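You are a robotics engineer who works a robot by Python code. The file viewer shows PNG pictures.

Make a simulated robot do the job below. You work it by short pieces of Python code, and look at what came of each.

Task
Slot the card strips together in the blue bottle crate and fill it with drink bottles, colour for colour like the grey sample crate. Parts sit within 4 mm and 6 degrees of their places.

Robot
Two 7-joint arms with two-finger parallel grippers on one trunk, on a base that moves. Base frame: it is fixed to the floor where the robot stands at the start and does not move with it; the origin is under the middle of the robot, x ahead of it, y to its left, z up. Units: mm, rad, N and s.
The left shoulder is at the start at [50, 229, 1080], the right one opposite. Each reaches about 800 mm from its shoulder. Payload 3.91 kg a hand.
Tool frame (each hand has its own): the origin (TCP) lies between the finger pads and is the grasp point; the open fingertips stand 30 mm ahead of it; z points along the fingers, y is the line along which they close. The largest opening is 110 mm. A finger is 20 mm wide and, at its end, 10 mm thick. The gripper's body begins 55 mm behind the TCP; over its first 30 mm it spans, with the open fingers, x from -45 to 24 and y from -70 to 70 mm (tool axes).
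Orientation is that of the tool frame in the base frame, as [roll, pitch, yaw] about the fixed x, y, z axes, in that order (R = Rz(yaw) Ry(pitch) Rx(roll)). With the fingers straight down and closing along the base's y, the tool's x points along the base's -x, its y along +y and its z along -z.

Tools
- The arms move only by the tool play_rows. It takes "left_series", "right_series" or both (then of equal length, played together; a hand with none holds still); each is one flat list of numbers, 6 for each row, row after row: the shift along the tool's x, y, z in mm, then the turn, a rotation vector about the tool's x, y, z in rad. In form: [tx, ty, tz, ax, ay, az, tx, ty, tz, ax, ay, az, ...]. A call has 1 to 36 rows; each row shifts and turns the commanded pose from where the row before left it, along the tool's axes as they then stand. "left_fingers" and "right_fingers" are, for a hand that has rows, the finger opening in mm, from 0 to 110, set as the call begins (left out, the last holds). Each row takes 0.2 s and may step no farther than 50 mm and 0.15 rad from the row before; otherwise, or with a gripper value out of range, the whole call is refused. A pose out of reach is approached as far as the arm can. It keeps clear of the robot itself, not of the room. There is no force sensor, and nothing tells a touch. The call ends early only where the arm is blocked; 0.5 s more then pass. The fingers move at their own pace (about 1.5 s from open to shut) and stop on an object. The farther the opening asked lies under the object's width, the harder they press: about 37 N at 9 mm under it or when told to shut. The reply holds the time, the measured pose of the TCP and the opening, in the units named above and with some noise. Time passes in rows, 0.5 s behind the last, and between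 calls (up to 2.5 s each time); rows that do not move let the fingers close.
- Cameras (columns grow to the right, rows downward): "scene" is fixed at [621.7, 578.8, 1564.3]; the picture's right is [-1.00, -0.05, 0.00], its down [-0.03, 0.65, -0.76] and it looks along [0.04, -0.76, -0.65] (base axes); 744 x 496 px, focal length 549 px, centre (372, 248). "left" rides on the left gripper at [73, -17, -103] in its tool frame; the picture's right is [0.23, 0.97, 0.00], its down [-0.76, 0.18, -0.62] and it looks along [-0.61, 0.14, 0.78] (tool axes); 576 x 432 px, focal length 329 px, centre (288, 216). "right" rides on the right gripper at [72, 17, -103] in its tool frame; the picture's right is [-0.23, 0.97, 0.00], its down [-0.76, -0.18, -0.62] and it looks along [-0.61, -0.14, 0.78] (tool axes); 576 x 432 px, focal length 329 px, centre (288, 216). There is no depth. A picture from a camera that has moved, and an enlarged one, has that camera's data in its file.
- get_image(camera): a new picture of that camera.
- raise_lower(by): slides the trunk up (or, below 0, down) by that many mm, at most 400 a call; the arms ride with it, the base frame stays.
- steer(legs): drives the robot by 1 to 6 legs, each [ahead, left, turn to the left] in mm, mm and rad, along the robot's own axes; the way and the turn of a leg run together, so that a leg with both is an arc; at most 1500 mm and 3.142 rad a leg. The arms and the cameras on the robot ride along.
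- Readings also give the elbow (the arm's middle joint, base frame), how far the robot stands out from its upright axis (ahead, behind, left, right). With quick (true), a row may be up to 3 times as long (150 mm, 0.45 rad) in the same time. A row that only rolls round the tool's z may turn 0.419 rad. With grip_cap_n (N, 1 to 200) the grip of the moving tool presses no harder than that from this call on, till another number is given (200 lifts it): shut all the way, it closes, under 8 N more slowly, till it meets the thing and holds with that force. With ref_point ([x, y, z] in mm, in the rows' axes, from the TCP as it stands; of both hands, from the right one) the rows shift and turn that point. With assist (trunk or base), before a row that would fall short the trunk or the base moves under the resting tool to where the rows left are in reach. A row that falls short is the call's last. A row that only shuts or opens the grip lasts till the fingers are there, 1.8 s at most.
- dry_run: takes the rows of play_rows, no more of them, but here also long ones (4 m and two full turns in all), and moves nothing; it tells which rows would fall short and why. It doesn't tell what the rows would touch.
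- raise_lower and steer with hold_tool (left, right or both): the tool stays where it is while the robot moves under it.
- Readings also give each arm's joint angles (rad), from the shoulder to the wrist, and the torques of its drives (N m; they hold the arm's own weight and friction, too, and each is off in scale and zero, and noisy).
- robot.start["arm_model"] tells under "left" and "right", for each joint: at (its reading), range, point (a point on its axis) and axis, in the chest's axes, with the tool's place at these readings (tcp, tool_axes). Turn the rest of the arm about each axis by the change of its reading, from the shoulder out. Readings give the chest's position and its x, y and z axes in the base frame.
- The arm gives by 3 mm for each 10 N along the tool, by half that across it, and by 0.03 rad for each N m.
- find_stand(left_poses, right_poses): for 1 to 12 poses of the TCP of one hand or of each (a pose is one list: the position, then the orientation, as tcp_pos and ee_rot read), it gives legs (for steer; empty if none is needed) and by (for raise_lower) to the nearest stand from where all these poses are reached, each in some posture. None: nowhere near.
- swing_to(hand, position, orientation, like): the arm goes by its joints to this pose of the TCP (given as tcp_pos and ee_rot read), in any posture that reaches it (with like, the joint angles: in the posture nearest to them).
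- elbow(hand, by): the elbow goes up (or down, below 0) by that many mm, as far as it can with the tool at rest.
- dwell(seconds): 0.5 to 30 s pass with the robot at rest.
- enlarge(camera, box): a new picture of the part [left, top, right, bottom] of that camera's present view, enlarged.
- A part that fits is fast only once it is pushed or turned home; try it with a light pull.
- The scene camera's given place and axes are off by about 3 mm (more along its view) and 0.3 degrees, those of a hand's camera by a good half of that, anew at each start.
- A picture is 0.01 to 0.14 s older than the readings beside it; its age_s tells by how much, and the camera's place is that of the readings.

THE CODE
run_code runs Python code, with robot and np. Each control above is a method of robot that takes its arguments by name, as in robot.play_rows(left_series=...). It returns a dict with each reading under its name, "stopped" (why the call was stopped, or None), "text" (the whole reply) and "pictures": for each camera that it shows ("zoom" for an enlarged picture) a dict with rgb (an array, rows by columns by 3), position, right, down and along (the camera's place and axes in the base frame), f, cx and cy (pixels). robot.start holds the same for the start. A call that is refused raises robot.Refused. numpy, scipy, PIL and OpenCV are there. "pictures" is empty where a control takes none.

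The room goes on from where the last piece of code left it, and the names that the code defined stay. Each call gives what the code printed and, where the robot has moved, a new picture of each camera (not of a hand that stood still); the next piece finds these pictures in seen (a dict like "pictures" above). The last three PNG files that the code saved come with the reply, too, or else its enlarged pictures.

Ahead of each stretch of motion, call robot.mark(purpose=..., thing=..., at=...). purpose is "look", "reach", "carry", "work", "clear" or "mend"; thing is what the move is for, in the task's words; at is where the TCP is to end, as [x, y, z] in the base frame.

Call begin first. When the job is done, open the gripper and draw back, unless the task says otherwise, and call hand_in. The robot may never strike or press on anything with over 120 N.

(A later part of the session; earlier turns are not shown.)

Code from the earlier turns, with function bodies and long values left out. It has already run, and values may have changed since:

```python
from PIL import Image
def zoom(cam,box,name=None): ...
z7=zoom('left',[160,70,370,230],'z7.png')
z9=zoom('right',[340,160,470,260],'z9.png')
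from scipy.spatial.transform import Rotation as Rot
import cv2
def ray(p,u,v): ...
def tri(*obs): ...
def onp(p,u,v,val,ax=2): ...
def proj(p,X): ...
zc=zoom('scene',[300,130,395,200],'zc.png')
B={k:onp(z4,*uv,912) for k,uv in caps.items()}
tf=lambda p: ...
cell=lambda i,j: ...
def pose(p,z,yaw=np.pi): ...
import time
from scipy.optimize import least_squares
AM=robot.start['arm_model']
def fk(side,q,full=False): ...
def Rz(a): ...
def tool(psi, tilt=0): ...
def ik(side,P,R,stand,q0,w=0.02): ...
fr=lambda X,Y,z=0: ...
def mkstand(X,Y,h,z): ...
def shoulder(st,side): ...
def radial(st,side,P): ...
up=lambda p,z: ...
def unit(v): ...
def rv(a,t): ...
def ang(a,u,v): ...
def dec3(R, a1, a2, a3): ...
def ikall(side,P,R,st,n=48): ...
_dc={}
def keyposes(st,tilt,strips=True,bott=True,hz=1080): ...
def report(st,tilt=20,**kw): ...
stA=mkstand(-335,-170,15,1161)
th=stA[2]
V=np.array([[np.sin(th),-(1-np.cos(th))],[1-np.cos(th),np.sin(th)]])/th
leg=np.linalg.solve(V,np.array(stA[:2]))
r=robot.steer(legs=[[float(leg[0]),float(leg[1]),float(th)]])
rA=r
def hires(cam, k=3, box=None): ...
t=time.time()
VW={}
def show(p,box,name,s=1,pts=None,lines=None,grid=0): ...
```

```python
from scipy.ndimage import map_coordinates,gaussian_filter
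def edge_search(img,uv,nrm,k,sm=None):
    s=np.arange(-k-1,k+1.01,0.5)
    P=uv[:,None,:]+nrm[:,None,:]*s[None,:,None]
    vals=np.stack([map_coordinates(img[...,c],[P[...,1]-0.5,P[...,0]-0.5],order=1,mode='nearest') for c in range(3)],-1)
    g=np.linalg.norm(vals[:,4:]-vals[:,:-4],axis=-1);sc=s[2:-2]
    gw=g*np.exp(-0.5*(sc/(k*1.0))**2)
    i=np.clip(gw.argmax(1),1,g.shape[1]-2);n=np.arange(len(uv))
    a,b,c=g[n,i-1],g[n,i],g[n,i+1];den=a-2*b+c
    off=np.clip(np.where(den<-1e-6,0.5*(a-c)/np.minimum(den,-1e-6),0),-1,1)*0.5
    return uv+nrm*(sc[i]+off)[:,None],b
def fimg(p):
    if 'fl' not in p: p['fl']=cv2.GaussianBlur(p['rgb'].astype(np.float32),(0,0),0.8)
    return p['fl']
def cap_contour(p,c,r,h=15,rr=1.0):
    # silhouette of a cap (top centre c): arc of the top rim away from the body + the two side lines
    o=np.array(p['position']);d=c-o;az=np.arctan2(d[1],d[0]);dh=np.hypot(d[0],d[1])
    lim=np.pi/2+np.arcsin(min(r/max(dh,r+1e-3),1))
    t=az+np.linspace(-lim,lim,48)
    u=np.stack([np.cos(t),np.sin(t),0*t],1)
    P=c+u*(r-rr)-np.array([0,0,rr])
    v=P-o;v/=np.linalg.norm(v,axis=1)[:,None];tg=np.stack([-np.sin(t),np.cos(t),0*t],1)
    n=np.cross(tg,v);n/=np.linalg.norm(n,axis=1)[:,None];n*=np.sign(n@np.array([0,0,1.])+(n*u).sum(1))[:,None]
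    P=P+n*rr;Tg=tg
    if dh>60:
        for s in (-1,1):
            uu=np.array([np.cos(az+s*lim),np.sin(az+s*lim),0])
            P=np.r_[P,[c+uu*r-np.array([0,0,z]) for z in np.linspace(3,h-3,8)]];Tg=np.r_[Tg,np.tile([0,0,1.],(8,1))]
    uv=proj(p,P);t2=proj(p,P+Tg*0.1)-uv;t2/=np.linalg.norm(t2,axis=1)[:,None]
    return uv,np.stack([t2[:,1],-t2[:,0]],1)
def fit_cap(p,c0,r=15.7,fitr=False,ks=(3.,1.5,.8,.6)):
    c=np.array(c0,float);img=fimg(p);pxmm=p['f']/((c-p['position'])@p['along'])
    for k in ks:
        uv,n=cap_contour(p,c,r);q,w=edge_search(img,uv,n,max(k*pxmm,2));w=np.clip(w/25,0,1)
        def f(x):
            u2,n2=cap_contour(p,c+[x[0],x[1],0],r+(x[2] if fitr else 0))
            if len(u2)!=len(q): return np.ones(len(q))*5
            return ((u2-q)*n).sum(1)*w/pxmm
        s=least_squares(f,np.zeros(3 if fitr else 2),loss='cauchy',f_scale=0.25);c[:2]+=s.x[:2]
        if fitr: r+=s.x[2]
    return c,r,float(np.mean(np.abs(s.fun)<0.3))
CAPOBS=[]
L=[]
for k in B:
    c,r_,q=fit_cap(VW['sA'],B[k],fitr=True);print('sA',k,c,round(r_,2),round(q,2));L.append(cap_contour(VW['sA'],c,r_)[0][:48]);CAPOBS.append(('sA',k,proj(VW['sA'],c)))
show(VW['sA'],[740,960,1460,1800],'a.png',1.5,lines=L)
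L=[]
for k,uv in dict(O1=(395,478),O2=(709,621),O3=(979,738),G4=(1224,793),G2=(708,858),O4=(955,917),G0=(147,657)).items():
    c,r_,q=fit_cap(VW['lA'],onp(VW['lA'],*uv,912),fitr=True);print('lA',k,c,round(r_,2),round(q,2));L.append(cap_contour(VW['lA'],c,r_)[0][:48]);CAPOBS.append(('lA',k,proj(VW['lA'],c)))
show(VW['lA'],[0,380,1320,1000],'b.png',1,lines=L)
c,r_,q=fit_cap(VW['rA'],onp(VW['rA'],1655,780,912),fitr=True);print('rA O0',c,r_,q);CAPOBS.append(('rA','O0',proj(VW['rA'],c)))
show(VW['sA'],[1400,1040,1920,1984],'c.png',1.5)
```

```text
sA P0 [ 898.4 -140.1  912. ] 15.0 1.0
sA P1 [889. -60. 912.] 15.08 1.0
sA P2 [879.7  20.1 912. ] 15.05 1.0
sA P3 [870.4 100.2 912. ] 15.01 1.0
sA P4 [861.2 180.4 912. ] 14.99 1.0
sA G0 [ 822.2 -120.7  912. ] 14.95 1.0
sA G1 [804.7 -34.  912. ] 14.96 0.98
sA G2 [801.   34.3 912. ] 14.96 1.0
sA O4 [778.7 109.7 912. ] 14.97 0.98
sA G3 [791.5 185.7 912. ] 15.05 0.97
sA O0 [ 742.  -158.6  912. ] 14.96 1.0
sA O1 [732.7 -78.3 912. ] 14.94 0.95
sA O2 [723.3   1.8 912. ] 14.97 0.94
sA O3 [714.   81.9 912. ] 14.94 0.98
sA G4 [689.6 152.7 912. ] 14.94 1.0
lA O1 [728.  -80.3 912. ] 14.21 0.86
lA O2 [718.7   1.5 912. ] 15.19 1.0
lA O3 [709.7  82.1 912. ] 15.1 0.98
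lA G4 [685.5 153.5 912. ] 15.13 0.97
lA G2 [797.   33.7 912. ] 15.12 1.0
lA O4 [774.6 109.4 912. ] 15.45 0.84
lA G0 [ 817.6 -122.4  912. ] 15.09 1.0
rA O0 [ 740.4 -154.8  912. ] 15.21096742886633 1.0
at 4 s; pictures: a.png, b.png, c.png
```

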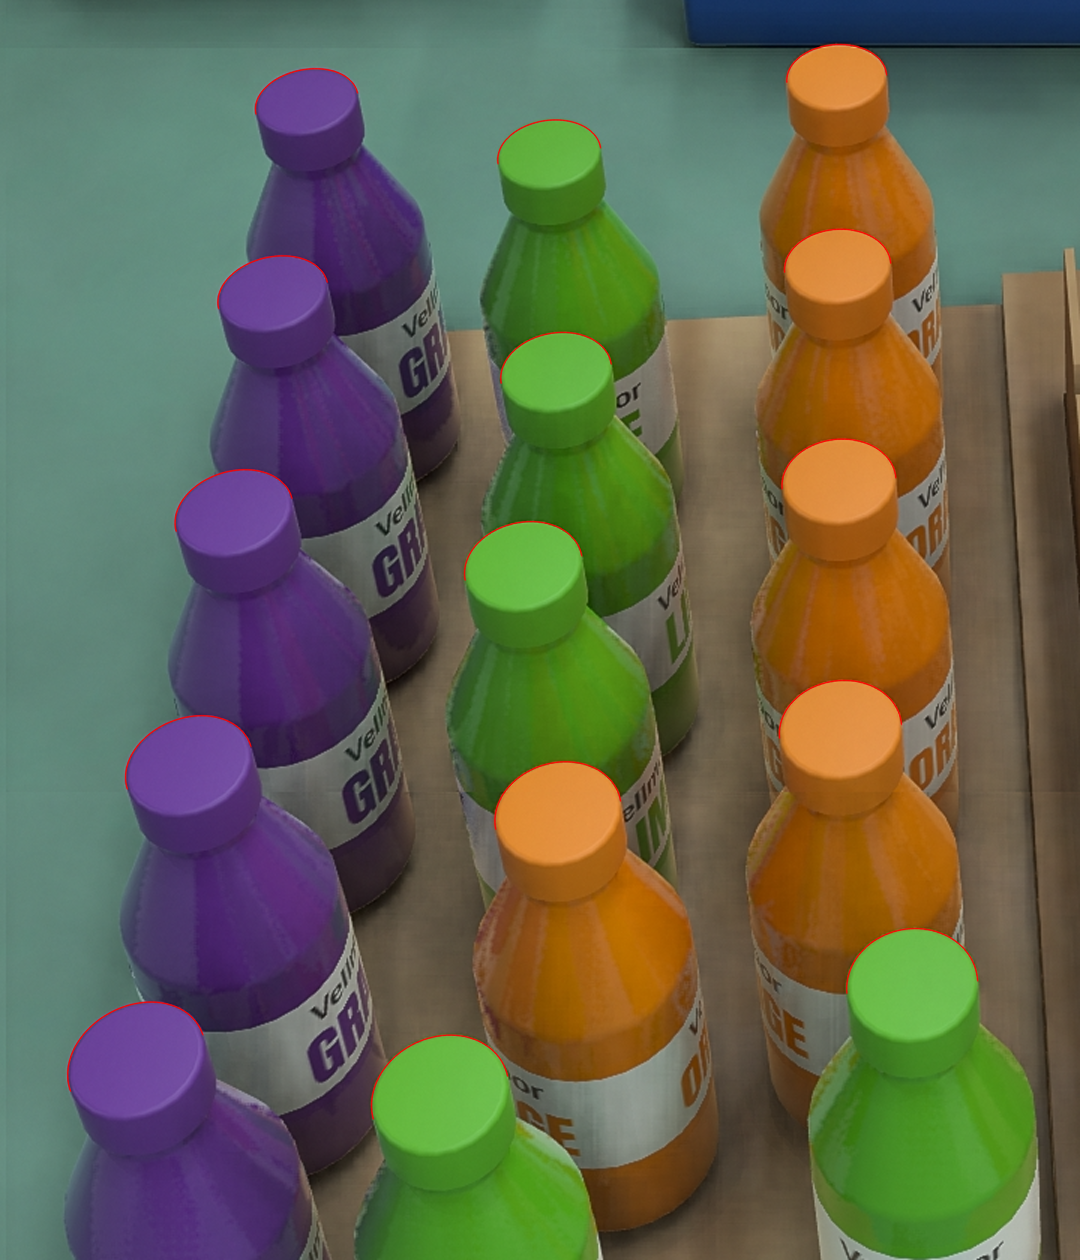

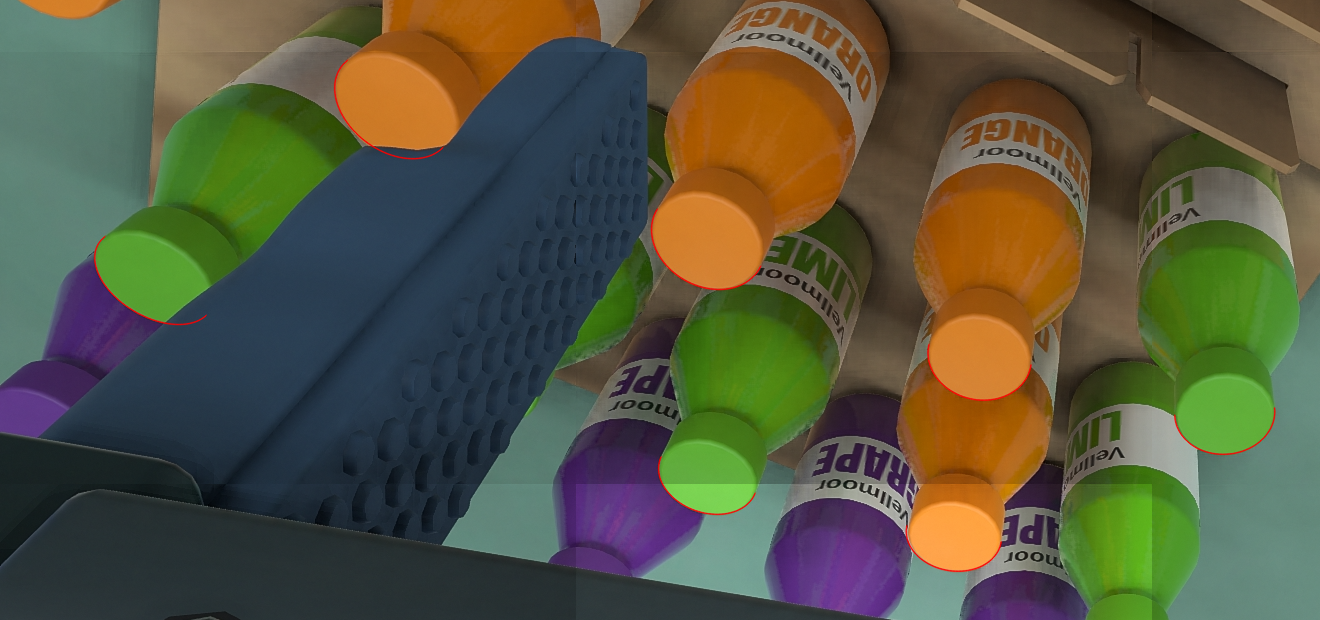

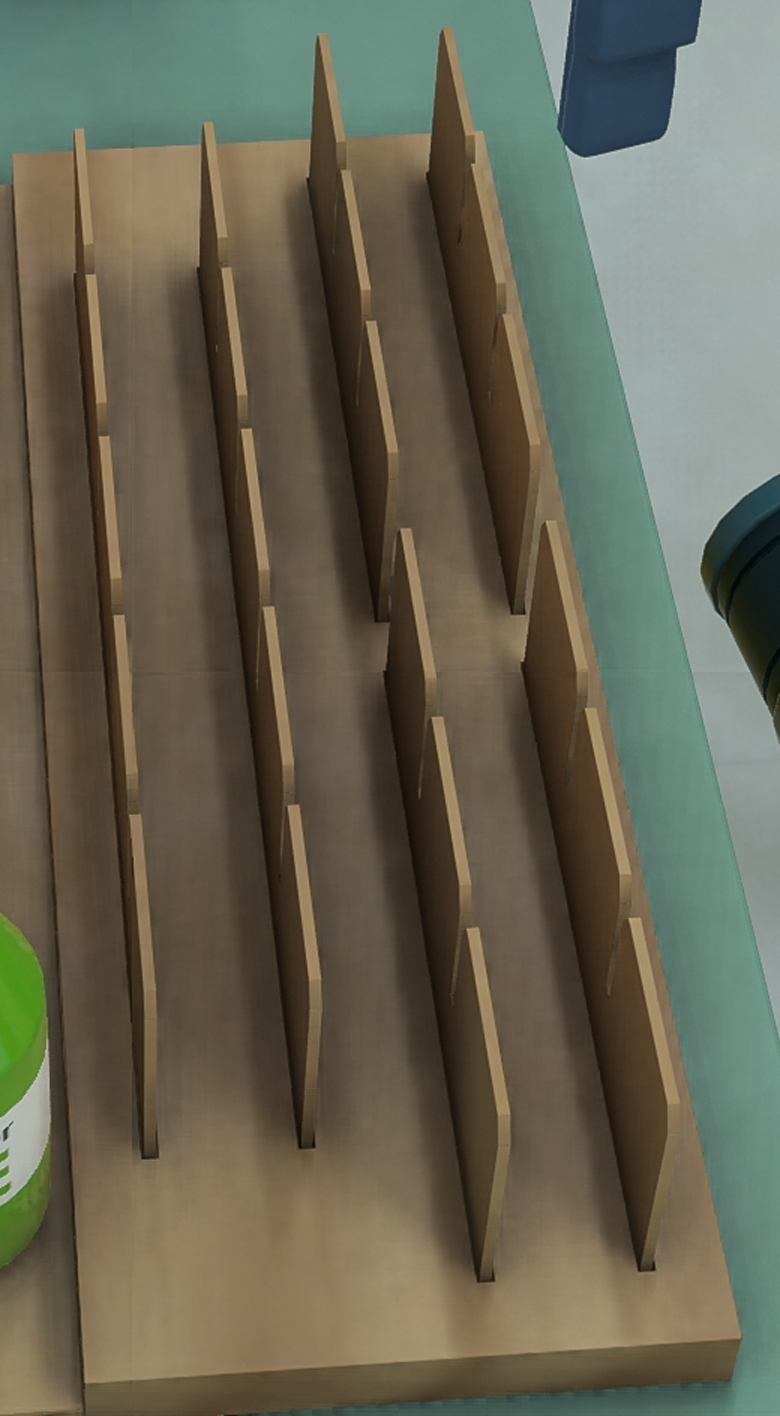

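```python
for n,p,c in (('z7',z7,'left'),('z9',z9,'right')): p['cam']=c;VW[n]=p
zc['cam']='scene';VW['zc']=zc
PAR={};PRI={}
def addp(n,v,s=None):
    if n in PAR: return
    PAR[n]=np.atleast_1d(np.array(v,float)).copy()
    if s is not None: PRI[n]=(PAR[n].copy(),np.ones_like(PAR[n])*s)
addp('c_scene',np.zeros(6),np.array([3,3,5,5.2,5.2,5.2]))
for c in('left','right'): addp('c_'+c,np.zeros(6),np.array([1.7,1.7,2.5,3,3,3]))
def cam(v,P=None):
    P=P or PAR;p=VW[v];R=np.stack([p['right'],p['down'],p['along']],1);e=P['c_'+p['cam']]
    if p['cam']!='scene' and 'v_'+v in P: e=e+P['v_'+v]
    R2=R@Rot.from_rotvec(e[3:]*1e-3).as_matrix();o=np.array(p['position'])+R@e[:3]
    d=dict(p);d.update(position=o,right=R2[:,0],down=R2[:,1],along=R2[:,2]);return d
def addview(v):
    if VW[v]['cam']!='scene': addp('v_'+v,np.zeros(6),np.array([.6,.6,.6,1.2,1.2,1.2]))
OBS=[]  # (view, fun(P)->Nx3, uv Nx2, sigma_mm, name)
LOBS=[] # (view, fun(P)->(A,dir,r), uv Nx2, sigma_mm, name)
addp('sdim',[847,62,7,147,85.5],[5,.3,2,3,3]) # top z, pitch, half mouth, long end, short end
for k,(X,Y) in dict(L1=(130,-30),L2=(171,-30),S1=(45,74),S2=(86,74),S3=(45,-128),S4=(86,-128)).items(): addp('s_'+k,np.r_[fr(X,Y)[:2],6.6])
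def strip_offs(k,P):
    z,pt,m,el,es=P['sdim']
    if k[0]=='L': return np.array([-el,-1.5*pt-m,-1.5*pt+m,-.5*pt-m,-.5*pt+m,.5*pt-m,.5*pt+m,1.5*pt-m,1.5*pt+m,el])
    return np.array([-es,-.5*pt-m,-.5*pt+m,.5*pt-m,.5*pt+m,es])
def strip_pts(k,P):
    x,y,a=P['s_'+k];a=np.radians(a);o=strip_offs(k,P)
    return np.stack([x-np.sin(a)*o,y+np.cos(a)*o,0*o+P['sdim'][0]],1)
def add_strip(v,k,d,off=(0,0),s=1,sig=.5):
    addview(v);idx=list(d);OBS.append((v,lambda P:strip_pts(k,P)[idx],np.array([d[i] for i in idx])/s+off,sig,k))
E=lambda l,i0=0:{i+i0:x for i,x in enumerate(l)}
add_strip('lA','L2',E([(267,28),(472,133),(519,158),(709,254),(747,274),(923,363),(955,380),(1117,460),(1148,478),(1291,549)]))
add_strip('lA','L1',E([(753,108),(793,130),(977,229),(1010,248),(1177,340),(1210,358),(1361,439)],3))
add_strip('lA','S2',E([(996,52),(1174,158),(1206,177),(1370,274),(1403,294),(1549,379)]))
add_strip('lA','S1',E([(1290,20),(1457,130),(1492,153),(1641,249)],2))
add_strip('rA','S4',E([(277,150),(473,155),(521,158),(714,163),(762,165)]),(1350,0))
add_strip('rA','L1',E([(380,320),(560,323),(605,326),(785,329),(830,332)]),(1350,0))
add_strip('rA','L2',E([(508,466),(549,468),(718,472),(760,474),(927,477)],1),(1350,0))
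for k,l in dict(L2=[(79,129),(88,245),(91,275),(101,404),(104,437),(116,579),(120,616),(132,775),(136,815),(150,990)],
 L1=[(208,123),(222,238),(226,269),(241,397),(246,429),(264,571),(268,607),(288,766),(294,805),(315,980)],
 S4=[(322,34),(341,143),(347,171),(365,291),(371,322),(392,453)],S3=[(447,28),(470,137),(477,165),(500,284),(508,315),(534,445)],
 S2=[(405,529),(431,678),(437,717),(465,883),(474,929),(504,1115)],S1=[(550,521),(582,670),(590,709),(624,875),(635,919),(673,1105)]).items(): add_strip('sA',k,E(l),(1400,1040),1.5)
add_strip('z7','S1',E([(37,107),(180,122),(215,128),(355,143),(389,147),(524,163)]),sig=.7)
add_strip('z7','S2',{5:(500,259)},sig=.7);add_strip('z7','L1',{9:(392,333)},sig=.7);add_strip('z7','L2',{9:(378,407)},sig=.7)
add_strip('z9','S3',E([(165,235),(359,186),(409,170)]));add_strip('z9','S4',E([(190,341),(373,297),(421,285)]))
addp('capz',[912],10)
for k in B: addp('b_'+k,B[k][:2])
def add_cap(v,k,uv,sig=.3):
    addview(v);OBS.append((v,lambda P:np.r_[P['b_'+k],P['capz']][None],np.array([uv]),sig,k))
for v,k,uv in CAPOBS:
    if (v,k) not in (('lA','O1'),('lA','O4'),('lA','G0')): add_cap(v,k,uv)
addp('crate',[739.8,-517,2.8]);addp('cdim',[763,851,94.5,156.5,149,3.7,1.5],[5,10,3,3,3,1,.3]) # floor,rim z,half w,half l (wall axes), rib front y, rib half sep, rim radius
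def cr(P,pts):
    x,y,a=P['crate'];return np.asarray(pts,float)@Rz(np.radians(a)).T+[x,y,0]
def ribs(P):
    d=P['cdim'];h=P['sdim'][1]/2;return cr(P,[[s*h+g*d[5],-d[4],d[0]] for s in(-1,1) for g in(-1,1)])
addview('rA');OBS.append(('rA',ribs,np.array([(82,266),(91,288),(154,452),(161,471)]),.6,'ribs'))
OBS.append(('zc',ribs,np.array([(460,291),(441,291),(295,291),(275,291)]),.6,'ribs'))
def wall(P,w):
    d=P['cdim'];z=d[1]-d[6]
    e={'x-':[[-d[2],-d[3],z],[-d[2],d[3],z]],'x+':[[d[2],-d[3],z],[d[2],d[3],z]],'y-':[[-d[2],-d[3],z],[d[2],-d[3],z]],'y+':[[-d[2],d[3],z],[d[2],d[3],z]]}[w]
    a,b=cr(P,e);return a,b,d[6]
def wall_contour(p,P,w,t):
    a,b,r=wall(P,w);X=a+(b-a)*t[:,None];n=np.cross(b-a,a-p['position']);n=unit(n);n*=np.sign(n[2])
    return X+n*r,unit(b-a)
def solve(verbose=True):
    keys=list(PAR);sz=[len(PAR[k]) for k in keys];ix=np.r_[0,np.cumsum(sz)]
    un=lambda x:{k:x[ix[i]:ix[i+1]] for i,k in enumerate(keys)}
    def res(x,det=False):
        P=un(x);R=[];C={}
        for v,fn,uv,sg,nm in OBS:
            if v not in C: C[v]=cam(v,P)
            p=C[v];X=fn(P);R.append(((proj(p,X)-uv)*(((X-p['position'])@p['along'])/p['f'])[:,None]).ravel()/sg)
        for v,fn,uv,sg,nm in LOBS:
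            if v not in C: C[v]=cam(v,P)
            p=C[v];a,b,r=fn(P);D=p['along']+np.outer((uv[:,0]-p['cx'])/p['f'],p['right'])+np.outer((uv[:,1]-p['cy'])/p['f'],p['down'])
            n=np.cross(D,b-a);n/=np.linalg.norm(n,axis=1)[:,None];n*=np.sign(n[:,2:3])
            R.append((n@(p['position']-a)-r)/sg)
        if det: return R
        R=np.concatenate(R);R=np.sign(R)*np.sqrt(2*4*(np.sqrt(1+R**2/4)-1))
        return np.concatenate([R]+[(P[k]-m)/s for k,(m,s) in PRI.items()])
    s=least_squares(res,np.concatenate([PAR[k] for k in keys]),method='lm' )
    PAR.update({k:v.copy() for k,v in un(s.x).items()})
    cov=np.linalg.pinv(s.jac.T@s.jac);SD=un(np.sqrt(np.diag(cov)))
    if verbose:
        print(' '.join(f"{o[0]}/{o[4]}:{np.sqrt(np.mean(r**2))*o[3]:.2f}" for o,r in zip(OBS+LOBS,res(s.x,True))))
    return SD
def prp(SD,pre=''):
    with np.printoptions(precision=2):
        for k in PAR:
            if k.startswith(pre): print(k,PAR[k],'+-',SD[k])
SD=solve();prp(SD)
def wall_lines(v):
    p=cam(v);return [proj(p,wall_contour(p,PAR,w,np.linspace(0,1,5))[0]) for w in('x-','x+','y-','y+')]
show(VW['rA'],[0,0,1100,860],'a.png',lines=wall_lines('rA'));show(VW['sA'],[1160,520,1580,1020],'b.png',2,lines=wall_lines('sA'))
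```

```text
lA/L2:0.46 lA/L1:0.61 lA/S2:0.51 lA/S1:0.23 rA/S4:0.22 rA/L1:0.27 rA/L2:0.23 sA/L2:0.16 sA/L1:0.15 sA/S4:0.20 sA/S3:0.21 sA/S2:0.25 sA/S1:0.20 z7/S1:0.27 z7/S2:0.28 z7/L1:0.74 z7/L2:0.40 z9/S3:0.30 z9/S4:0.26 sA/P0:0.00 sA/P1:0.00 sA/P2:0.00 sA/P3:0.00 sA/P4:0.00 sA/G0:0.00 sA/G1:0.00 sA/G2:0.06 sA/O4:0.00 sA/G3:0.00 sA/O0:0.04 sA/O1:0.00 sA/O2:0.06 sA/O3:0.02 sA/G4:0.03 lA/O2:0.05 lA/O3:0.02 lA/G4:0.03 lA/G2:0.04 rA/O0:0.03 rA/ribs:0.12 zc/ribs:0.11
c_scene [ 2.08 -0.71  2.32  1.61  2.57  0.91] +- [2.   1.7  2.29 1.34 2.02 2.25]
c_left [-0.2   1.21  1.57 -1.38 -1.34 -1.66] +- [1.22 1.24 1.47 2.37 2.28 2.  ]
c_right [-0.05 -0.81  1.91  1.57 -0.32  1.11] +- [1.42 1.31 1.6  2.5  2.04 1.81]
sdim [850.79  62.17   5.92 149.16  86.86] +- [1.56 0.17 0.07 0.44 0.27]
s_L1 [611.1  -10.44   6.55] +- [1.3  1.19 0.13]
s_L2 [650.86  -5.83   6.59] +- [1.32 1.21 0.13]
s_S1 [520.05  80.21   6.44] +- [1.26 1.17 0.18]
s_S2 [559.79  84.69   6.59] +- [1.27 1.18 0.18]
s_S3 [ 542.76 -119.11    6.45] +- [1.34 1.26 0.23]
s_S4 [ 582.6  -114.65    6.44] +- [1.34 1.24 0.19]
v_lA [-0.13 -0.06 -0.    0.07 -0.2  -0.46] +- [0.52 0.52 0.55 1.09 1.09 1.11]
v_rA [ 0.36  0.13 -0.05 -0.07  0.61  0.4 ] +- [0.53 0.52 0.58 1.11 1.07 1.12]
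v_z7 [ 0.1   0.21  0.09 -0.29 -0.02  0.19] +- [0.52 0.52 0.56 1.12 1.12 1.15]
v_z9 [-0.37 -0.23  0.16  0.32 -0.66 -0.23] +- [0.53 0.52 0.58 1.11 1.1  1.17]
capz [916.07] +- [1.49]
b_P0 [ 892.3  -139.61] +- [1.45 1.63]
b_P1 [883.12 -59.94] +- [1.65 1.53]
b_P2 [874.02  19.78] +- [1.62 3.07]
b_P3 [864.96  99.46] +- [1.6  1.44]
b_P4 [855.9 179.2] +- [1.59 1.32]
b_G0 [ 816.59 -120.17] +- [1.57 1.48]
b_G1 [799.43 -33.9 ] +- [1.5  1.38]
b_G2 [795.95  33.96] +- [1.47 1.29]
b_O4 [773.87 109.1 ] +- [1.43 1.35]
b_G3 [786.77 184.64] +- [1.46 1.38]
b_O0 [ 736.84 -157.77] +- [1.46 1.35]
b_O1 [727.79 -77.89] +- [1.42 1.35]
b_O2 [718.62   1.96] +- [1.36 1.22]
b_O3 [709.54  81.61] +- [1.34 1.23]
b_G4 [685.53 152.03] +- [1.31 1.26]
crate [ 733.6  -508.23    2.6 ] +- [2.34 4.28 0.49]
cdim [767.02 851.    94.5  156.5  149.     3.55   1.5 ] +- [ 2.39 10.    3.    3.    3.    0.2   0.3 ]
at 4 s; pictures: a.png, b.png
```

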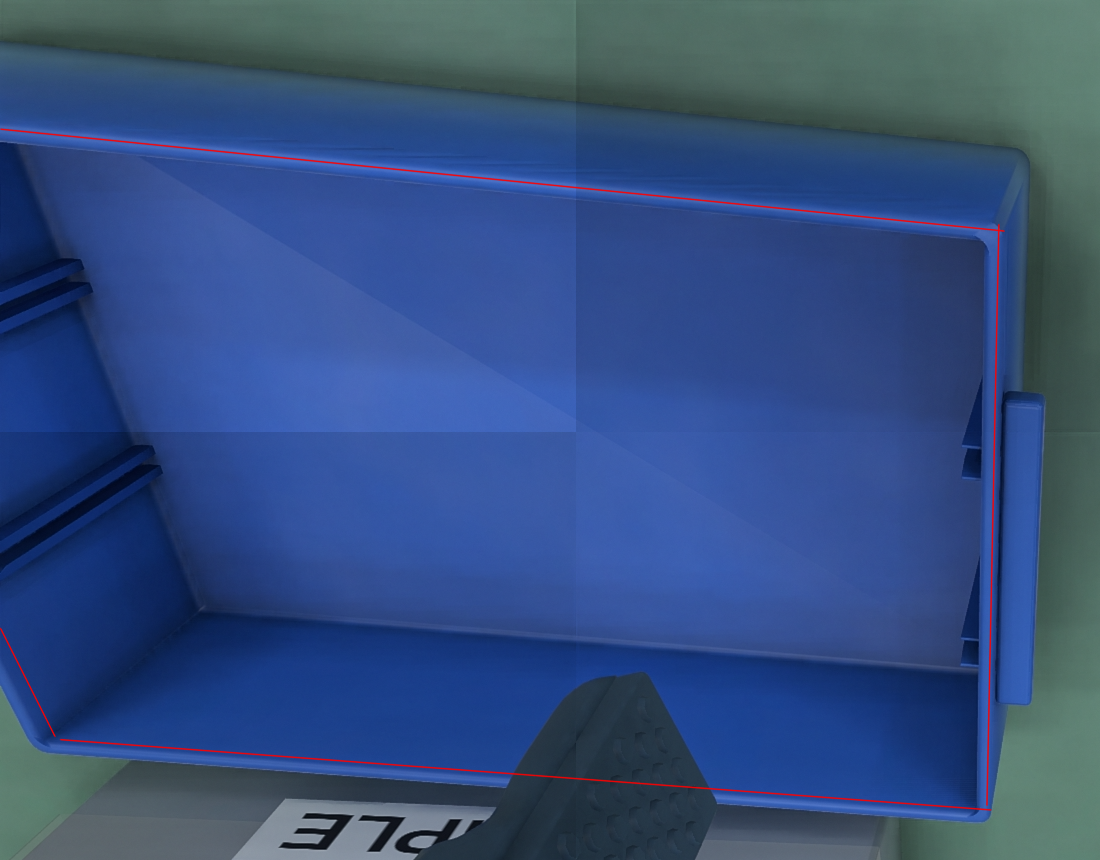

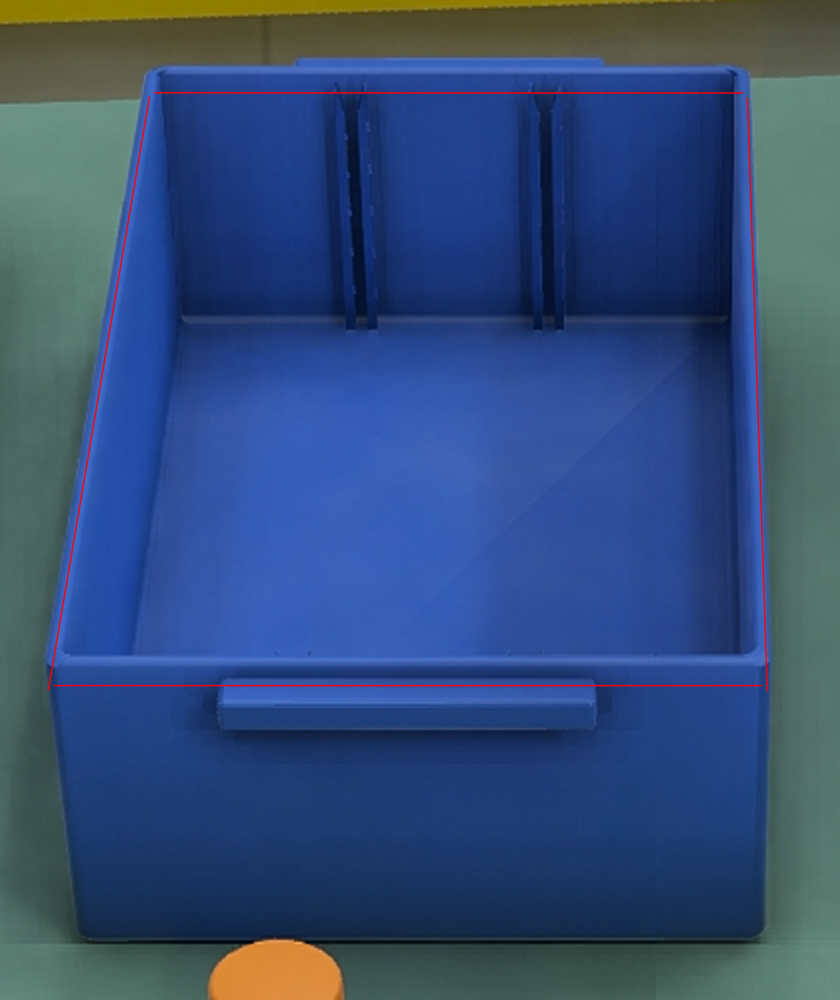

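```python
def add_wall(v,w,uv,sig=.5):
    addview(v);LOBS.append((v,lambda P:wall(P,w),np.array(uv,float),sig,'w'+w))
add_wall('rA','x-',[(20,143),(500,192),(970,240)]);add_wall('rA','x+',[(60,753),(480,784),(900,816)]);add_wall('rA','y-',[(2,690),(30,740)]);add_wall('rA','y+',[(984,260),(981,500),(978,790)])
o=np.array([1160,520])
add_wall('sA','y-',np.array([(170,67),(700,67)])/2+o);add_wall('sA','y+',np.array([(80,654),(740,656)])/2+o);add_wall('sA','x+',np.array([(143,80),(48,655)])/2+o)
SD=solve(False)
def auto_wall(v,w,t0_,t1_,k=1.2,n=8,sig=.4):
    p=cam(v);t=np.linspace(t0_,t1_,n*4);X,d=wall_contour(p,PAR,w,t);uv=proj(p,X);tg=proj(p,X+d)-uv;tg/=np.linalg.norm(tg,axis=1)[:,None];nr=np.stack([tg[:,1],-tg[:,0]],1)
    pxmm=p['f']/((X.mean(0)-p['position'])@p['along'])
    q,g=edge_search(fimg(VW[v]),uv,nr,max(2,k*pxmm));off=((q-uv)*nr).sum(1)
    s=least_squares(lambda x:(x[0]+x[1]*(t-t.mean())-off)/pxmm,[np.median(off),0],loss='cauchy',f_scale=.2)
    good=np.mean(np.abs(s.fun)<.3);q=uv+nr*(s.x[0]+s.x[1]*(t-t.mean()))[:,None]
    LOBS[:]=[x for x in LOBS if not(x[0]==v and x[4]=='w'+w)]
    add_wall(v,w,q[[0,len(q)//2,-1]],sig);print(v,w,'off mm',round(s.x[0]/pxmm,2),'good',good,'g',np.median(g).round())
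for a in (('rA','x-',.2,.95),('rA','x+',.05,.5),('rA','y-',.8,.96),('rA','y+',.05,.95),('sA','y-',.05,.95),('sA','y+',.05,.95),('sA','x+',.05,.95)): auto_wall(*a)
SD=solve();prp(SD,'c');prp(SD,'s')
show(VW['rA'],[0,0,1100,860],'a.png',lines=wall_lines('rA'));show(VW['sA'],[1160,520,1580,1020],'b.png',2,lines=wall_lines('sA'))
p=cam('sA');zt=PAR['cdim'][0]
for z in (760,762,764): print('crate bottom',[(Rz(np.radians(PAR['crate'][2])).T@(onp(p,*(np.array(q)/2+o),z)-np.r_[PAR['crate'][:2],0])) for q in ((90,940),(755,940))])
o2=np.array([1400,1040])
for z in (776,778,780): print('groove ends',z,[tf(onp(p,*(np.array(q)/1.5+o2),z)) for q in ((150,1159),(307,1148),(486,1281),(647,1271))])
print([tf(np.r_[PAR['s_'+k][:2],0]) for k in ('L2','L1','S2','S1','S4','S3')])
```

```text
rA x- off mm 0.82 good 0.59375 g 17.0
rA x+ off mm -0.48 good 0.9375 g 58.0
rA y- off mm -0.13 good 0.71875 g 43.0
rA y+ off mm -0.1 good 0.9375 g 49.0
sA y- off mm -0.13 good 0.8125 g 18.0
sA y+ off mm 0.33 good 0.8125 g 28.0
sA x+ off mm -0.47 good 1.0 g 47.0
lA/L2:0.46 lA/L1:0.61 lA/S2:0.51 lA/S1:0.23 rA/S4:0.22 rA/L1:0.27 rA/L2:0.25 sA/L2:0.15 sA/L1:0.15 sA/S4:0.20 sA/S3:0.21 sA/S2:0.25 sA/S1:0.20 z7/S1:0.27 z7/S2:0.29 z7/L1:0.74 z7/L2:0.41 z9/S3:0.30 z9/S4:0.26 sA/P0:0.00 sA/P1:0.00 sA/P2:0.00 sA/P3:0.00 sA/P4:0.00 sA/G0:0.00 sA/G1:0.00 sA/G2:0.04 sA/O4:0.00 sA/G3:0.00 sA/O0:0.04 sA/O1:0.00 sA/O2:0.07 sA/O3:0.03 sA/G4:0.02 lA/O2:0.06 lA/O3:0.03 lA/G4:0.02 lA/G2:0.03 rA/O0:0.04 rA/ribs:0.19 zc/ribs:0.12 rA/wx-:0.03 rA/wx+:0.05 rA/wy-:0.04 rA/wy+:0.07 sA/wy-:0.11 sA/wy+:0.08 sA/wx+:0.08
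c_scene [ 2.35 -1.23  2.18  0.91  2.05  0.85] +- [1.8  1.58 2.26 1.16 1.75 1.88]
c_left [-0.32  1.1   1.72 -1.48 -1.18 -1.88] +- [1.21 1.23 1.46 2.36 2.25 1.98]
c_right [ 0.12 -0.79  1.86  1.63 -1.13  1.06] +- [1.39 1.3  1.56 2.38 1.82 1.78]
capz [915.83] +- [1.46]
crate [ 734.36 -511.47    2.62] +- [1.79 1.96 0.13]
cdim [765.21 858.01  94.91 156.71 147.62   3.57   1.59] +- [1.89 1.58 0.33 0.55 0.86 0.2  0.26]
sdim [850.49  62.19   5.93 149.18  86.87] +- [1.53 0.17 0.07 0.43 0.27]
s_L1 [611.27 -10.48   6.57] +- [1.27 1.18 0.13]
s_L2 [651.05  -5.88   6.61] +- [1.29 1.2  0.13]
s_S1 [520.14  80.15   6.46] +- [1.24 1.16 0.18]
s_S2 [559.9   84.64   6.61] +- [1.24 1.17 0.18]
s_S3 [ 542.94 -119.14    6.47] +- [1.31 1.25 0.22]
s_S4 [ 582.77 -114.68    6.44] +- [1.31 1.23 0.19]
crate bottom [array([ 92.3, 158.1, 760. ]), array([-94.4, 158.2, 760. ])]
crate bottom [array([ 91.9, 160.5, 762. ]), array([-94.3, 160.5, 762. ])]
crate bottom [array([ 91.5, 162.8, 764. ]), array([-94.2, 162.8, 764. ])]
groove ends 776 [array([167.2, 126.5]), array([126.9, 126.3]), array([ 86.5, 164.6]), array([ 46.1, 164.8])]
groove ends 778 [array([167.3, 127.6]), array([127.1, 127.4]), array([ 86.8, 165.6]), array([ 46.5, 165.8])]
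groove ends 780 [array([167.4, 128.7]), array([127.3, 128.5]), array([ 87.1, 166.6]), array([ 46.9, 166.8])]
[array([167.3, -25.3]), array([127.2, -25.3]), array([87.1, 75.1]), array([47.1, 75.2]), array([  86.9, -125.5]), array([  46.8, -125.4])]
at 4 s; pictures: a.png, b.png
```

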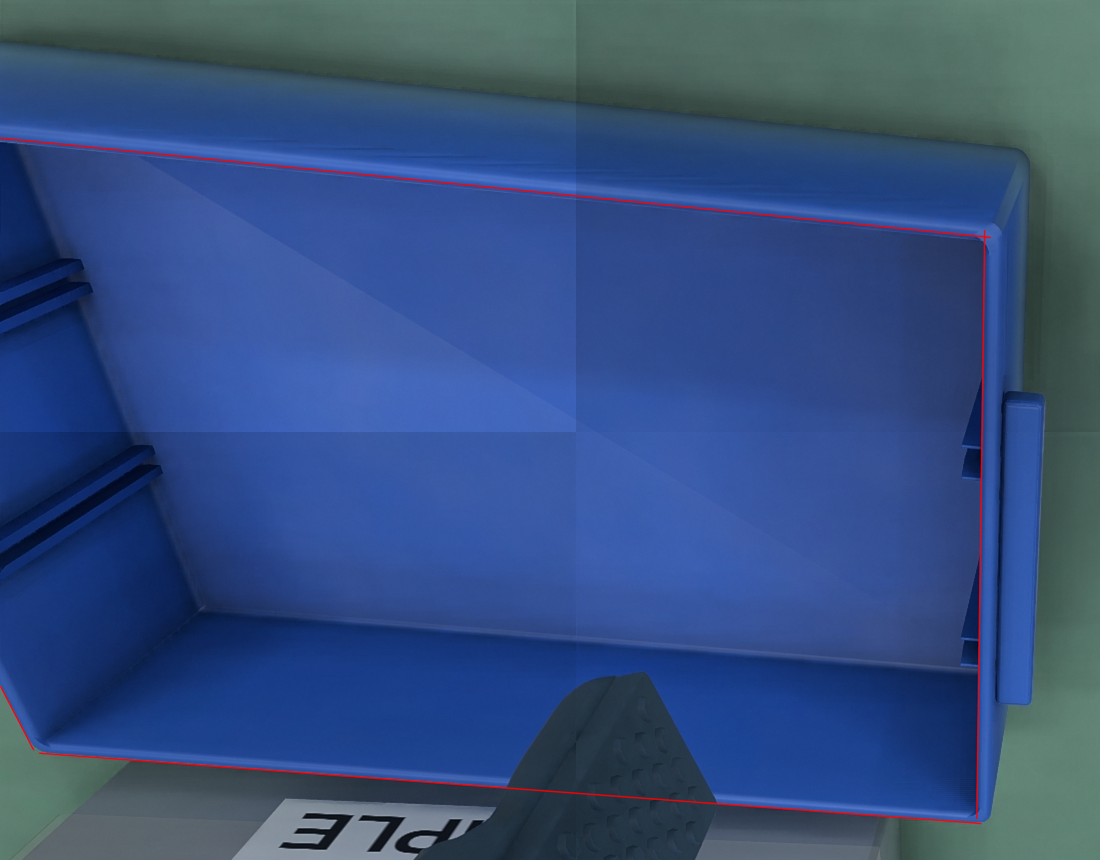

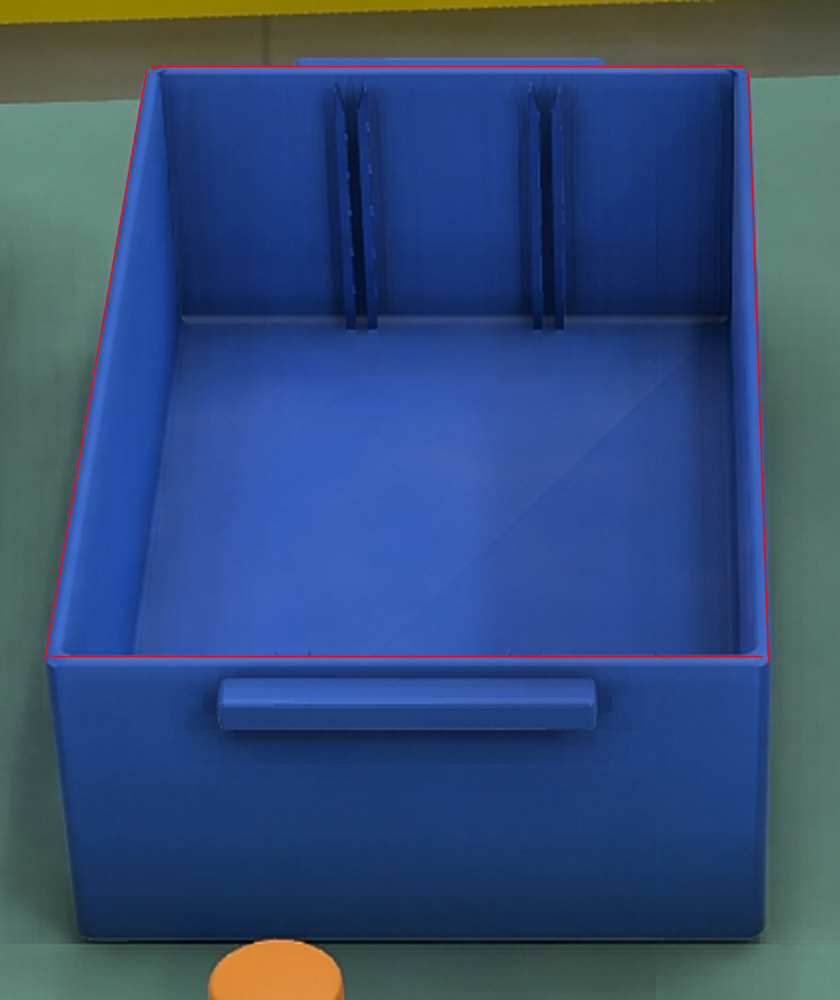

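```python
from scipy.spatial.transform import Slerp
def meas(r,s): return np.array(r[s+'_tcp_pos'],float),Rot.from_euler('xyz',r[s+'_ee_rot']).as_matrix()
CMD={s:meas(rA,s) for s in('left','right')};LAST=rA;LOG=[]
def dense(start,wps):
    # wps: dicts p, R (optional), v (mm per row on the leg to it), b (blend radius at it)
    P=[start[0]]+[np.array(w['p'],float) for w in wps];n=len(wps)
    Ls=[np.linalg.norm(P[i+1]-P[i]) for i in range(n)]
    Rs=[start[1]]
    for w in wps: Rs.append(w.get('R'))
    if Rs[-1] is None: Rs[-1]=[x for x in Rs if x is not None][-1]
    W=[max(L,1e-3) for L in Ls];S=np.r_[0,np.cumsum(W)]
    s=np.linspace(0,S[-1],1500)
    pos=np.stack([np.interp(s,S,[p[k] for p in P]) for k in range(3)],1)
    for i in range(1,n):
        b=wps[i-1].get('b',30);b=b if isinstance(b,tuple) else (b,b)
        b0=min(b[0],W[i-1]*(1 if i==1 else .5));b1=min(b[1],W[i]*(1 if i==n-1 else .5))
        if b0<.01 or b1<.01: continue
        m=(s>S[i]-b0)&(s<S[i]+b1);u=((s[m]-S[i]+b0)/(b0+b1))[:,None]
        A=P[i]+(P[i-1]-P[i])*b0/W[i-1];C=P[i]+(P[i+1]-P[i])*b1/W[i]
        pos[m]=(1-u)**2*A+2*u*(1-u)*P[i]+u**2*C
    ks=[i for i in range(n+1) if Rs[i] is not None]
    rot=Slerp(S[ks],Rot.from_matrix([Rs[i] for i in ks]))(np.clip(s,0,S[-1]))
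    v=np.array([w.get('v',46) for w in wps])[np.clip(np.searchsorted(S,s)-1,0,n-1)].astype(float)
    ds=np.linalg.norm(np.diff(pos,axis=0),axis=1)
    for i in range(1,len(v)): v[i]=min(v[i],np.sqrt(v[i-1]**2+2*16*ds[i-1]))
    for i in range(len(v)-2,-1,-1): v[i]=min(v[i],np.sqrt(v[i+1]**2+2*14*ds[i]))
    dr=(rot[:-1].inv()*rot[1:]).magnitude()
    tau=np.r_[0,np.cumsum(np.maximum(np.maximum(ds/v[1:],dr/0.14),1e-9))]
    return pos,rot,tau
def sample(D,N):
    pos,rot,tau=D;a=min(1.5,N/2);t=np.arange(N+1.)
    g=np.where(t<a,t**2/(2*a),np.where(t>N-a,N-a-(N-t)**2/(2*a),t-a/2))/(N-a)*tau[-1]
    g=np.clip(g,0,tau[-1])
    return np.stack([np.interp(g,tau,pos[:,k]) for k in range(3)],1),Slerp(tau,rot)(g).as_matrix()
def torows(P,R):
    return np.array([np.r_[R[i].T@(P[i+1]-P[i]),Rot.from_matrix(R[i].T@R[i+1]).as_rotvec()] for i in range(len(P)-1)])
def plan(left=None,right=None,N=None,pre=None):
    D={s:dense(CMD[s],w) for s,w in(('left',left),('right',right)) if w}
    pre=pre or {}
    Ns={s:max(2,int(np.ceil(D[s][2][-1]+1.5))) for s in D};n=max(N or 0,max(Ns[s]+pre.get(s,0) for s in D));out={}
    for s in D:
        k=pre.get(s,0);P,R=sample(D[s],n-k);P=np.r_[np.repeat(P[:1],k,0),P];R=np.r_[np.repeat(R[:1],k,0),R];out[s]=(P,R,torows(P,R))
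    return out
def flat(a): return [round(float(x),6) for x in np.ravel(a)]
def dry(pl):
    n=len(next(iter(pl.values()))[2])
    r=robot.dry_run(**{s+'_series':flat(v[2][:36]) for s,v in pl.items()});print('dry',n,r['text']);return r['text'].startswith('every row is in reach')
def status(r,sides=('left','right')):
    for s in sides:
        P,R=meas(r,s);e=Rot.from_matrix(R@CMD[s][1].T).as_rotvec()*1e3
        print(f" {s} t={r['time_s']} pos {P} err {P-CMD[s][0]} rot(mrad) {e.round()} gap {r[s+'_finger_gap']} q {np.degrees(r[s+'_joint angles']).round()} elb {np.round(r[s+'_elbow'])} chest z {r['chest position'][2]}")
    if r['stopped']: print('STOPPED',r['stopped'],r['text'])
def play(pl,lf=None,rf=None,check=True,**kw):
    global LAST
    if check and not dry(pl): raise RuntimeError('not in reach')
    n=len(next(iter(pl.values()))[2])
    for a in range(0,n,36):
        k={s+'_series':flat(v[2][a:a+36]) for s,v in pl.items()}
        if lf is not None: k['left_fingers']=lf
        if rf is not None: k['right_fingers']=rf
        r=robot.play_rows(**k,**kw);LAST=r
        for s,v in pl.items(): j=min(a+36,n);CMD[s]=(v[0][j].copy(),v[1][j].copy())
        LOG.append((r['time_s'],{s:(CMD[s],meas(r,s)) for s in CMD}))
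        status(r,list(pl))
        if r['stopped']: raise RuntimeError('stopped')
    return r
def grip(s,gap,**kw):
    P,R=CMD[s];return play({s:(np.array([P,P]),np.array([R,R]),np.zeros((1,6)))},check=False,**{s[0]+'f':gap},**kw)
sp=lambda k,z:np.r_[PAR['s_'+k][:2],z]
LW=np.array([450,250,1010.])
pl=plan(left=[dict(p=LW,R=tool(-83.4))],right=[dict(p=sp('L1',1000),b=60,R=tool(96.6)),dict(p=sp('L1',905))],pre={'right':2});dry(pl)
pl=plan(left=[dict(p=LW,R=tool(-83.4))]);dry(pl)
```

```text
dry 19 right hand would fall short: row 11, 12, 13, 14, 15, 16, 17, 18 (row 11: joint 1, 2 at its end (1 is at the shoulder); short by 26.0 mm and 0.14 rad; the last pose is in reach with the trunk moved by 50.0 mm; with assist the robot looks for a place from which the rows are in reach)
dry 11 every row is in reach
at 4 s; pictures: scene
```

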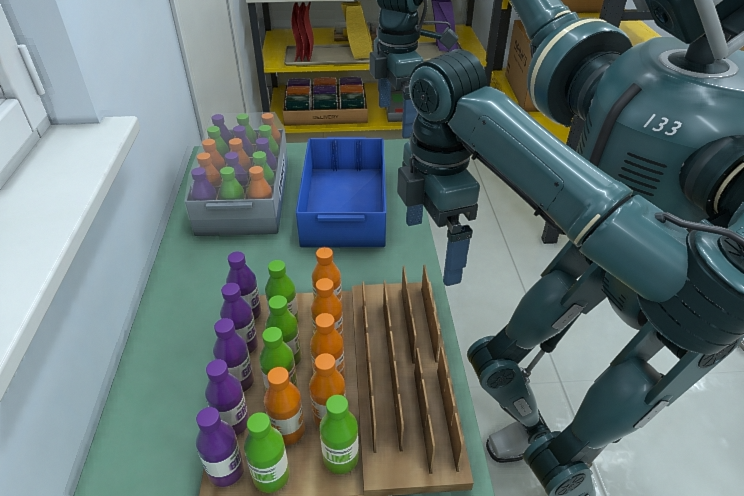

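```python
def stand_now(r=None):
    r=r or LAST;c=r['chest position'];a=r['chest axes'];return [c[0],c[1],np.arctan2(a[0][1],a[0][0]),c[2]]
stN=stand_now();print(stN)
def toW(st,p): return Rz(st[2])@p+np.array([st[0],st[1],st[3]])
mid=np.array([615,-240,1080.]);Rm=tool(165)
pl=plan(left=[dict(p=LW,R=tool(-83.4))],right=[dict(p=mid,R=Rm)]);dry(pl)
o,d=ikall('right',sp('L1',1010),tool(96.6),stN,96)
for x in o:
    if x[1][5]>0 and x[1][1]>0: print(round(x[0]),np.degrees(x[1]).round(),x[2])
qb=max([x for x in o if x[1][5]>0 and x[1][1]>0],key=lambda x:x[0])[1]
qa=np.array(LAST['right_joint angles'])
for u in np.linspace(0,1,11):
    P,R,pts=fk('right',qa+(qb-qa)*u,True);print(round(u,1),toW(stN,P),(Rz(stN[2])@R[:,2]*100).round(),toW(stN,pts[3]))
```

```text
[168.9, -205.1, np.float64(0.36860261966953345), 1160.3]
dry 11 every row is in reach
23 [ 119.    0. -124.   77.  -51.   68.  -16.] [ 551.3 -287.5 1300. ]
25 [ 117.    2. -121.   77.  -55.   70.  -14.] [ 557.7 -291.7 1291.5]
26 [ 115.    3. -118.   77.  -58.   72.  -13.] [ 563.6 -295.5 1282.5]
27 [ 113.    4. -115.   77.  -61.   74.  -11.] [ 569.  -298.9 1273.1]
28 [ 111.    5. -112.   77.  -65.   76.  -10.] [ 574.  -301.9 1263.3]
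29 [ 109.    6. -109.   77.  -68.   78.   -9.] [ 578.5 -304.5 1253.1]
29 [ 106.    6. -106.   77.  -71.   81.   -9.] [ 582.4 -306.6 1242.6]
30 [ 104.    7. -103.   77.  -74.   83.   -8.] [ 585.9 -308.3 1231.8]
30 [102.   7. -99.  77. -77.  85.  -7.] [ 588.7 -309.5 1220.9]
28 [100.   8. -96.  77. -80.  87.  -7.] [ 591.1 -310.2 1209.7]
25 [ 97.   8. -93.  77. -83.  90.  -6.] [ 592.8 -310.5 1198.5]
23 [ 95.   8. -90.  77. -85.  92.  -6.] [ 594.  -310.3 1187.1]
20 [ 93.   8. -86.  77. -88.  95.  -6.] [ 594.6 -309.6 1175.7]
18 [ 90.   8. -83.  77. -91.  97.  -6.] [ 594.6 -308.5 1164.4]
16 [ 88.   7. -80.  77. -94.  99.  -6.] [ 594.1 -306.9 1153.1]
13 [ 86.   7. -77.  77. -97. 102.  -6.] [ 592.9 -304.8 1141.9]
11 [  84.    6.  -73.   77. -100.  104.   -7.] [ 591.2 -302.3 1130.9]
9 [  81.    5.  -70.   77. -103.  106.   -7.] [ 588.9 -299.4 1120.2]
6 [  79.    5.  -67.   77. -106.  109.   -8.] [ 586.1 -296.  1109.6]
4 [  77.    4.  -64.   77. -109.  111.   -9.] [ 582.7 -292.3 1099.4]
2 [  75.    3.  -61.   77. -113.  113.   -9.] [ 578.8 -288.1 1089.5]
0.0 [ 615.7 -318.3 1123.3] [  -0.   -0. -100.] [ 462.6 -572.4 1360.1]
0.1 [ 648.5 -385.7 1130.5] [  4.  16. -99.] [ 431.8 -632.1 1318.7]
0.2 [ 666.7 -431.9 1109.5] [  4.  33. -94.] [ 416.1 -670.8 1258.4]
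0.3 [ 679.7 -441.5 1069.6] [  1.  49. -87.] [ 420.3 -684.6 1190.8]
0.4 [ 690.8 -409.6 1027. ] [ -6.  61. -79.] [ 444.6 -672.7 1128.6]
0.5 [ 696.3 -343.1  996.2] [-18.  67. -72.] [ 484.2 -637.3 1083.6]
0.6 [ 690.4 -257.3  983.2] [-30.  65. -70.] [ 530.3 -583.  1063.8]
0.7 [ 670.6 -170.1  984.4] [-39.  55. -74.] [ 572.6 -516.4 1072.5]
0.8 [642.6 -96.3 991.4] [-39.  39. -83.] [ 600.9 -444.4 1106.9]
0.9 [618.6 -43.2 998.8] [-26.  19. -95.] [ 607.5 -373.7 1159.8]
1.0 [ 611.3  -10.4 1010. ] [   0.   -0. -100.] [ 588.7 -309.4 1220.8]
at 4 s; pictures: scene
```

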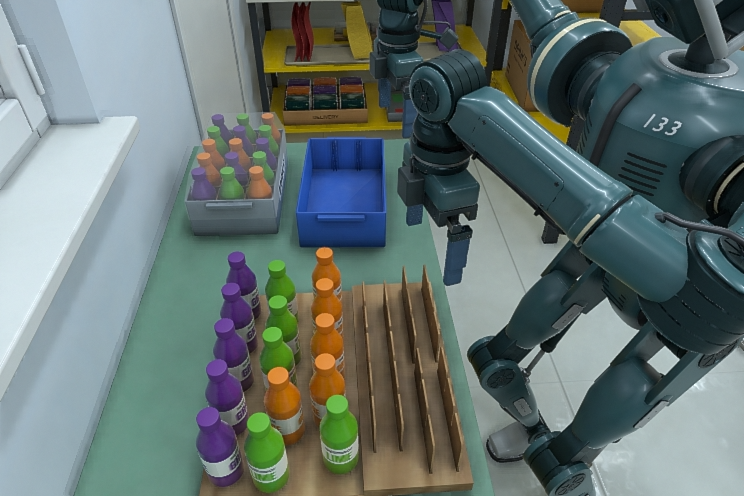

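```python
o,d=ikall('right',sp('L1',1055),tool(96.6),stN,96)
qb=max([x for x in o if x[1][5]>0 and x[1][1]>0],key=lambda x:x[0])[1];print(np.degrees(qb).round())
lo=1e9
for u in np.linspace(0,1,41):
    P,R=fk('right',qa+(qb-qa)*u)
    for pt in ([10,65,30],[-10,65,30],[10,-65,30],[-10,-65,30],[100,17,-85],[-45,0,-55]): lo=min(lo,toW(stN,P+R@pt)[2])
print('lowest',lo);assert lo>950
robot.mark(purpose='reach',thing='short card strips (left hand waits beside them)',at=LW.tolist())
play(plan(left=[dict(p=LW,R=tool(-83.4))]),lf=24)
def eul(R): return Rot.from_matrix(R).as_euler('xyz').tolist()
robot.mark(purpose='reach',thing='first long card strip',at=sp('L1',864).tolist())
r=robot.swing_to(hand='right',position=sp('L1',1055).tolist(),orientation=eul(tool(96.6)),like=qb.tolist());LAST=r
CMD['right']=(sp('L1',1055),tool(96.6));status(r)
```

```text
[ 109.    6. -102.   75.  -69.   86.   -9.]
lowest 981.1152988169952
dry 11 every row is in reach
 left t=6.9 pos [ 448.8  249.5 1009.6] err [-1.2 -0.5 -0.4] rot(mrad) [-0.  1. -1.] gap 24.0 q [102.  67. -97. 109. -85.  92. -63.] elb [ 160.  332. 1184.] chest z 1159.8
Traceback (most recent call last):
  File "code21", line 13, in <module>
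    r=robot.swing_to(hand='right',position=sp('L1',1055).tolist(),orientation=eul(tool(96.6)),like=qb.tolist());LAST=r
Refused: it found no way there; nothing moved
at 7 s; pictures: scene, left
```

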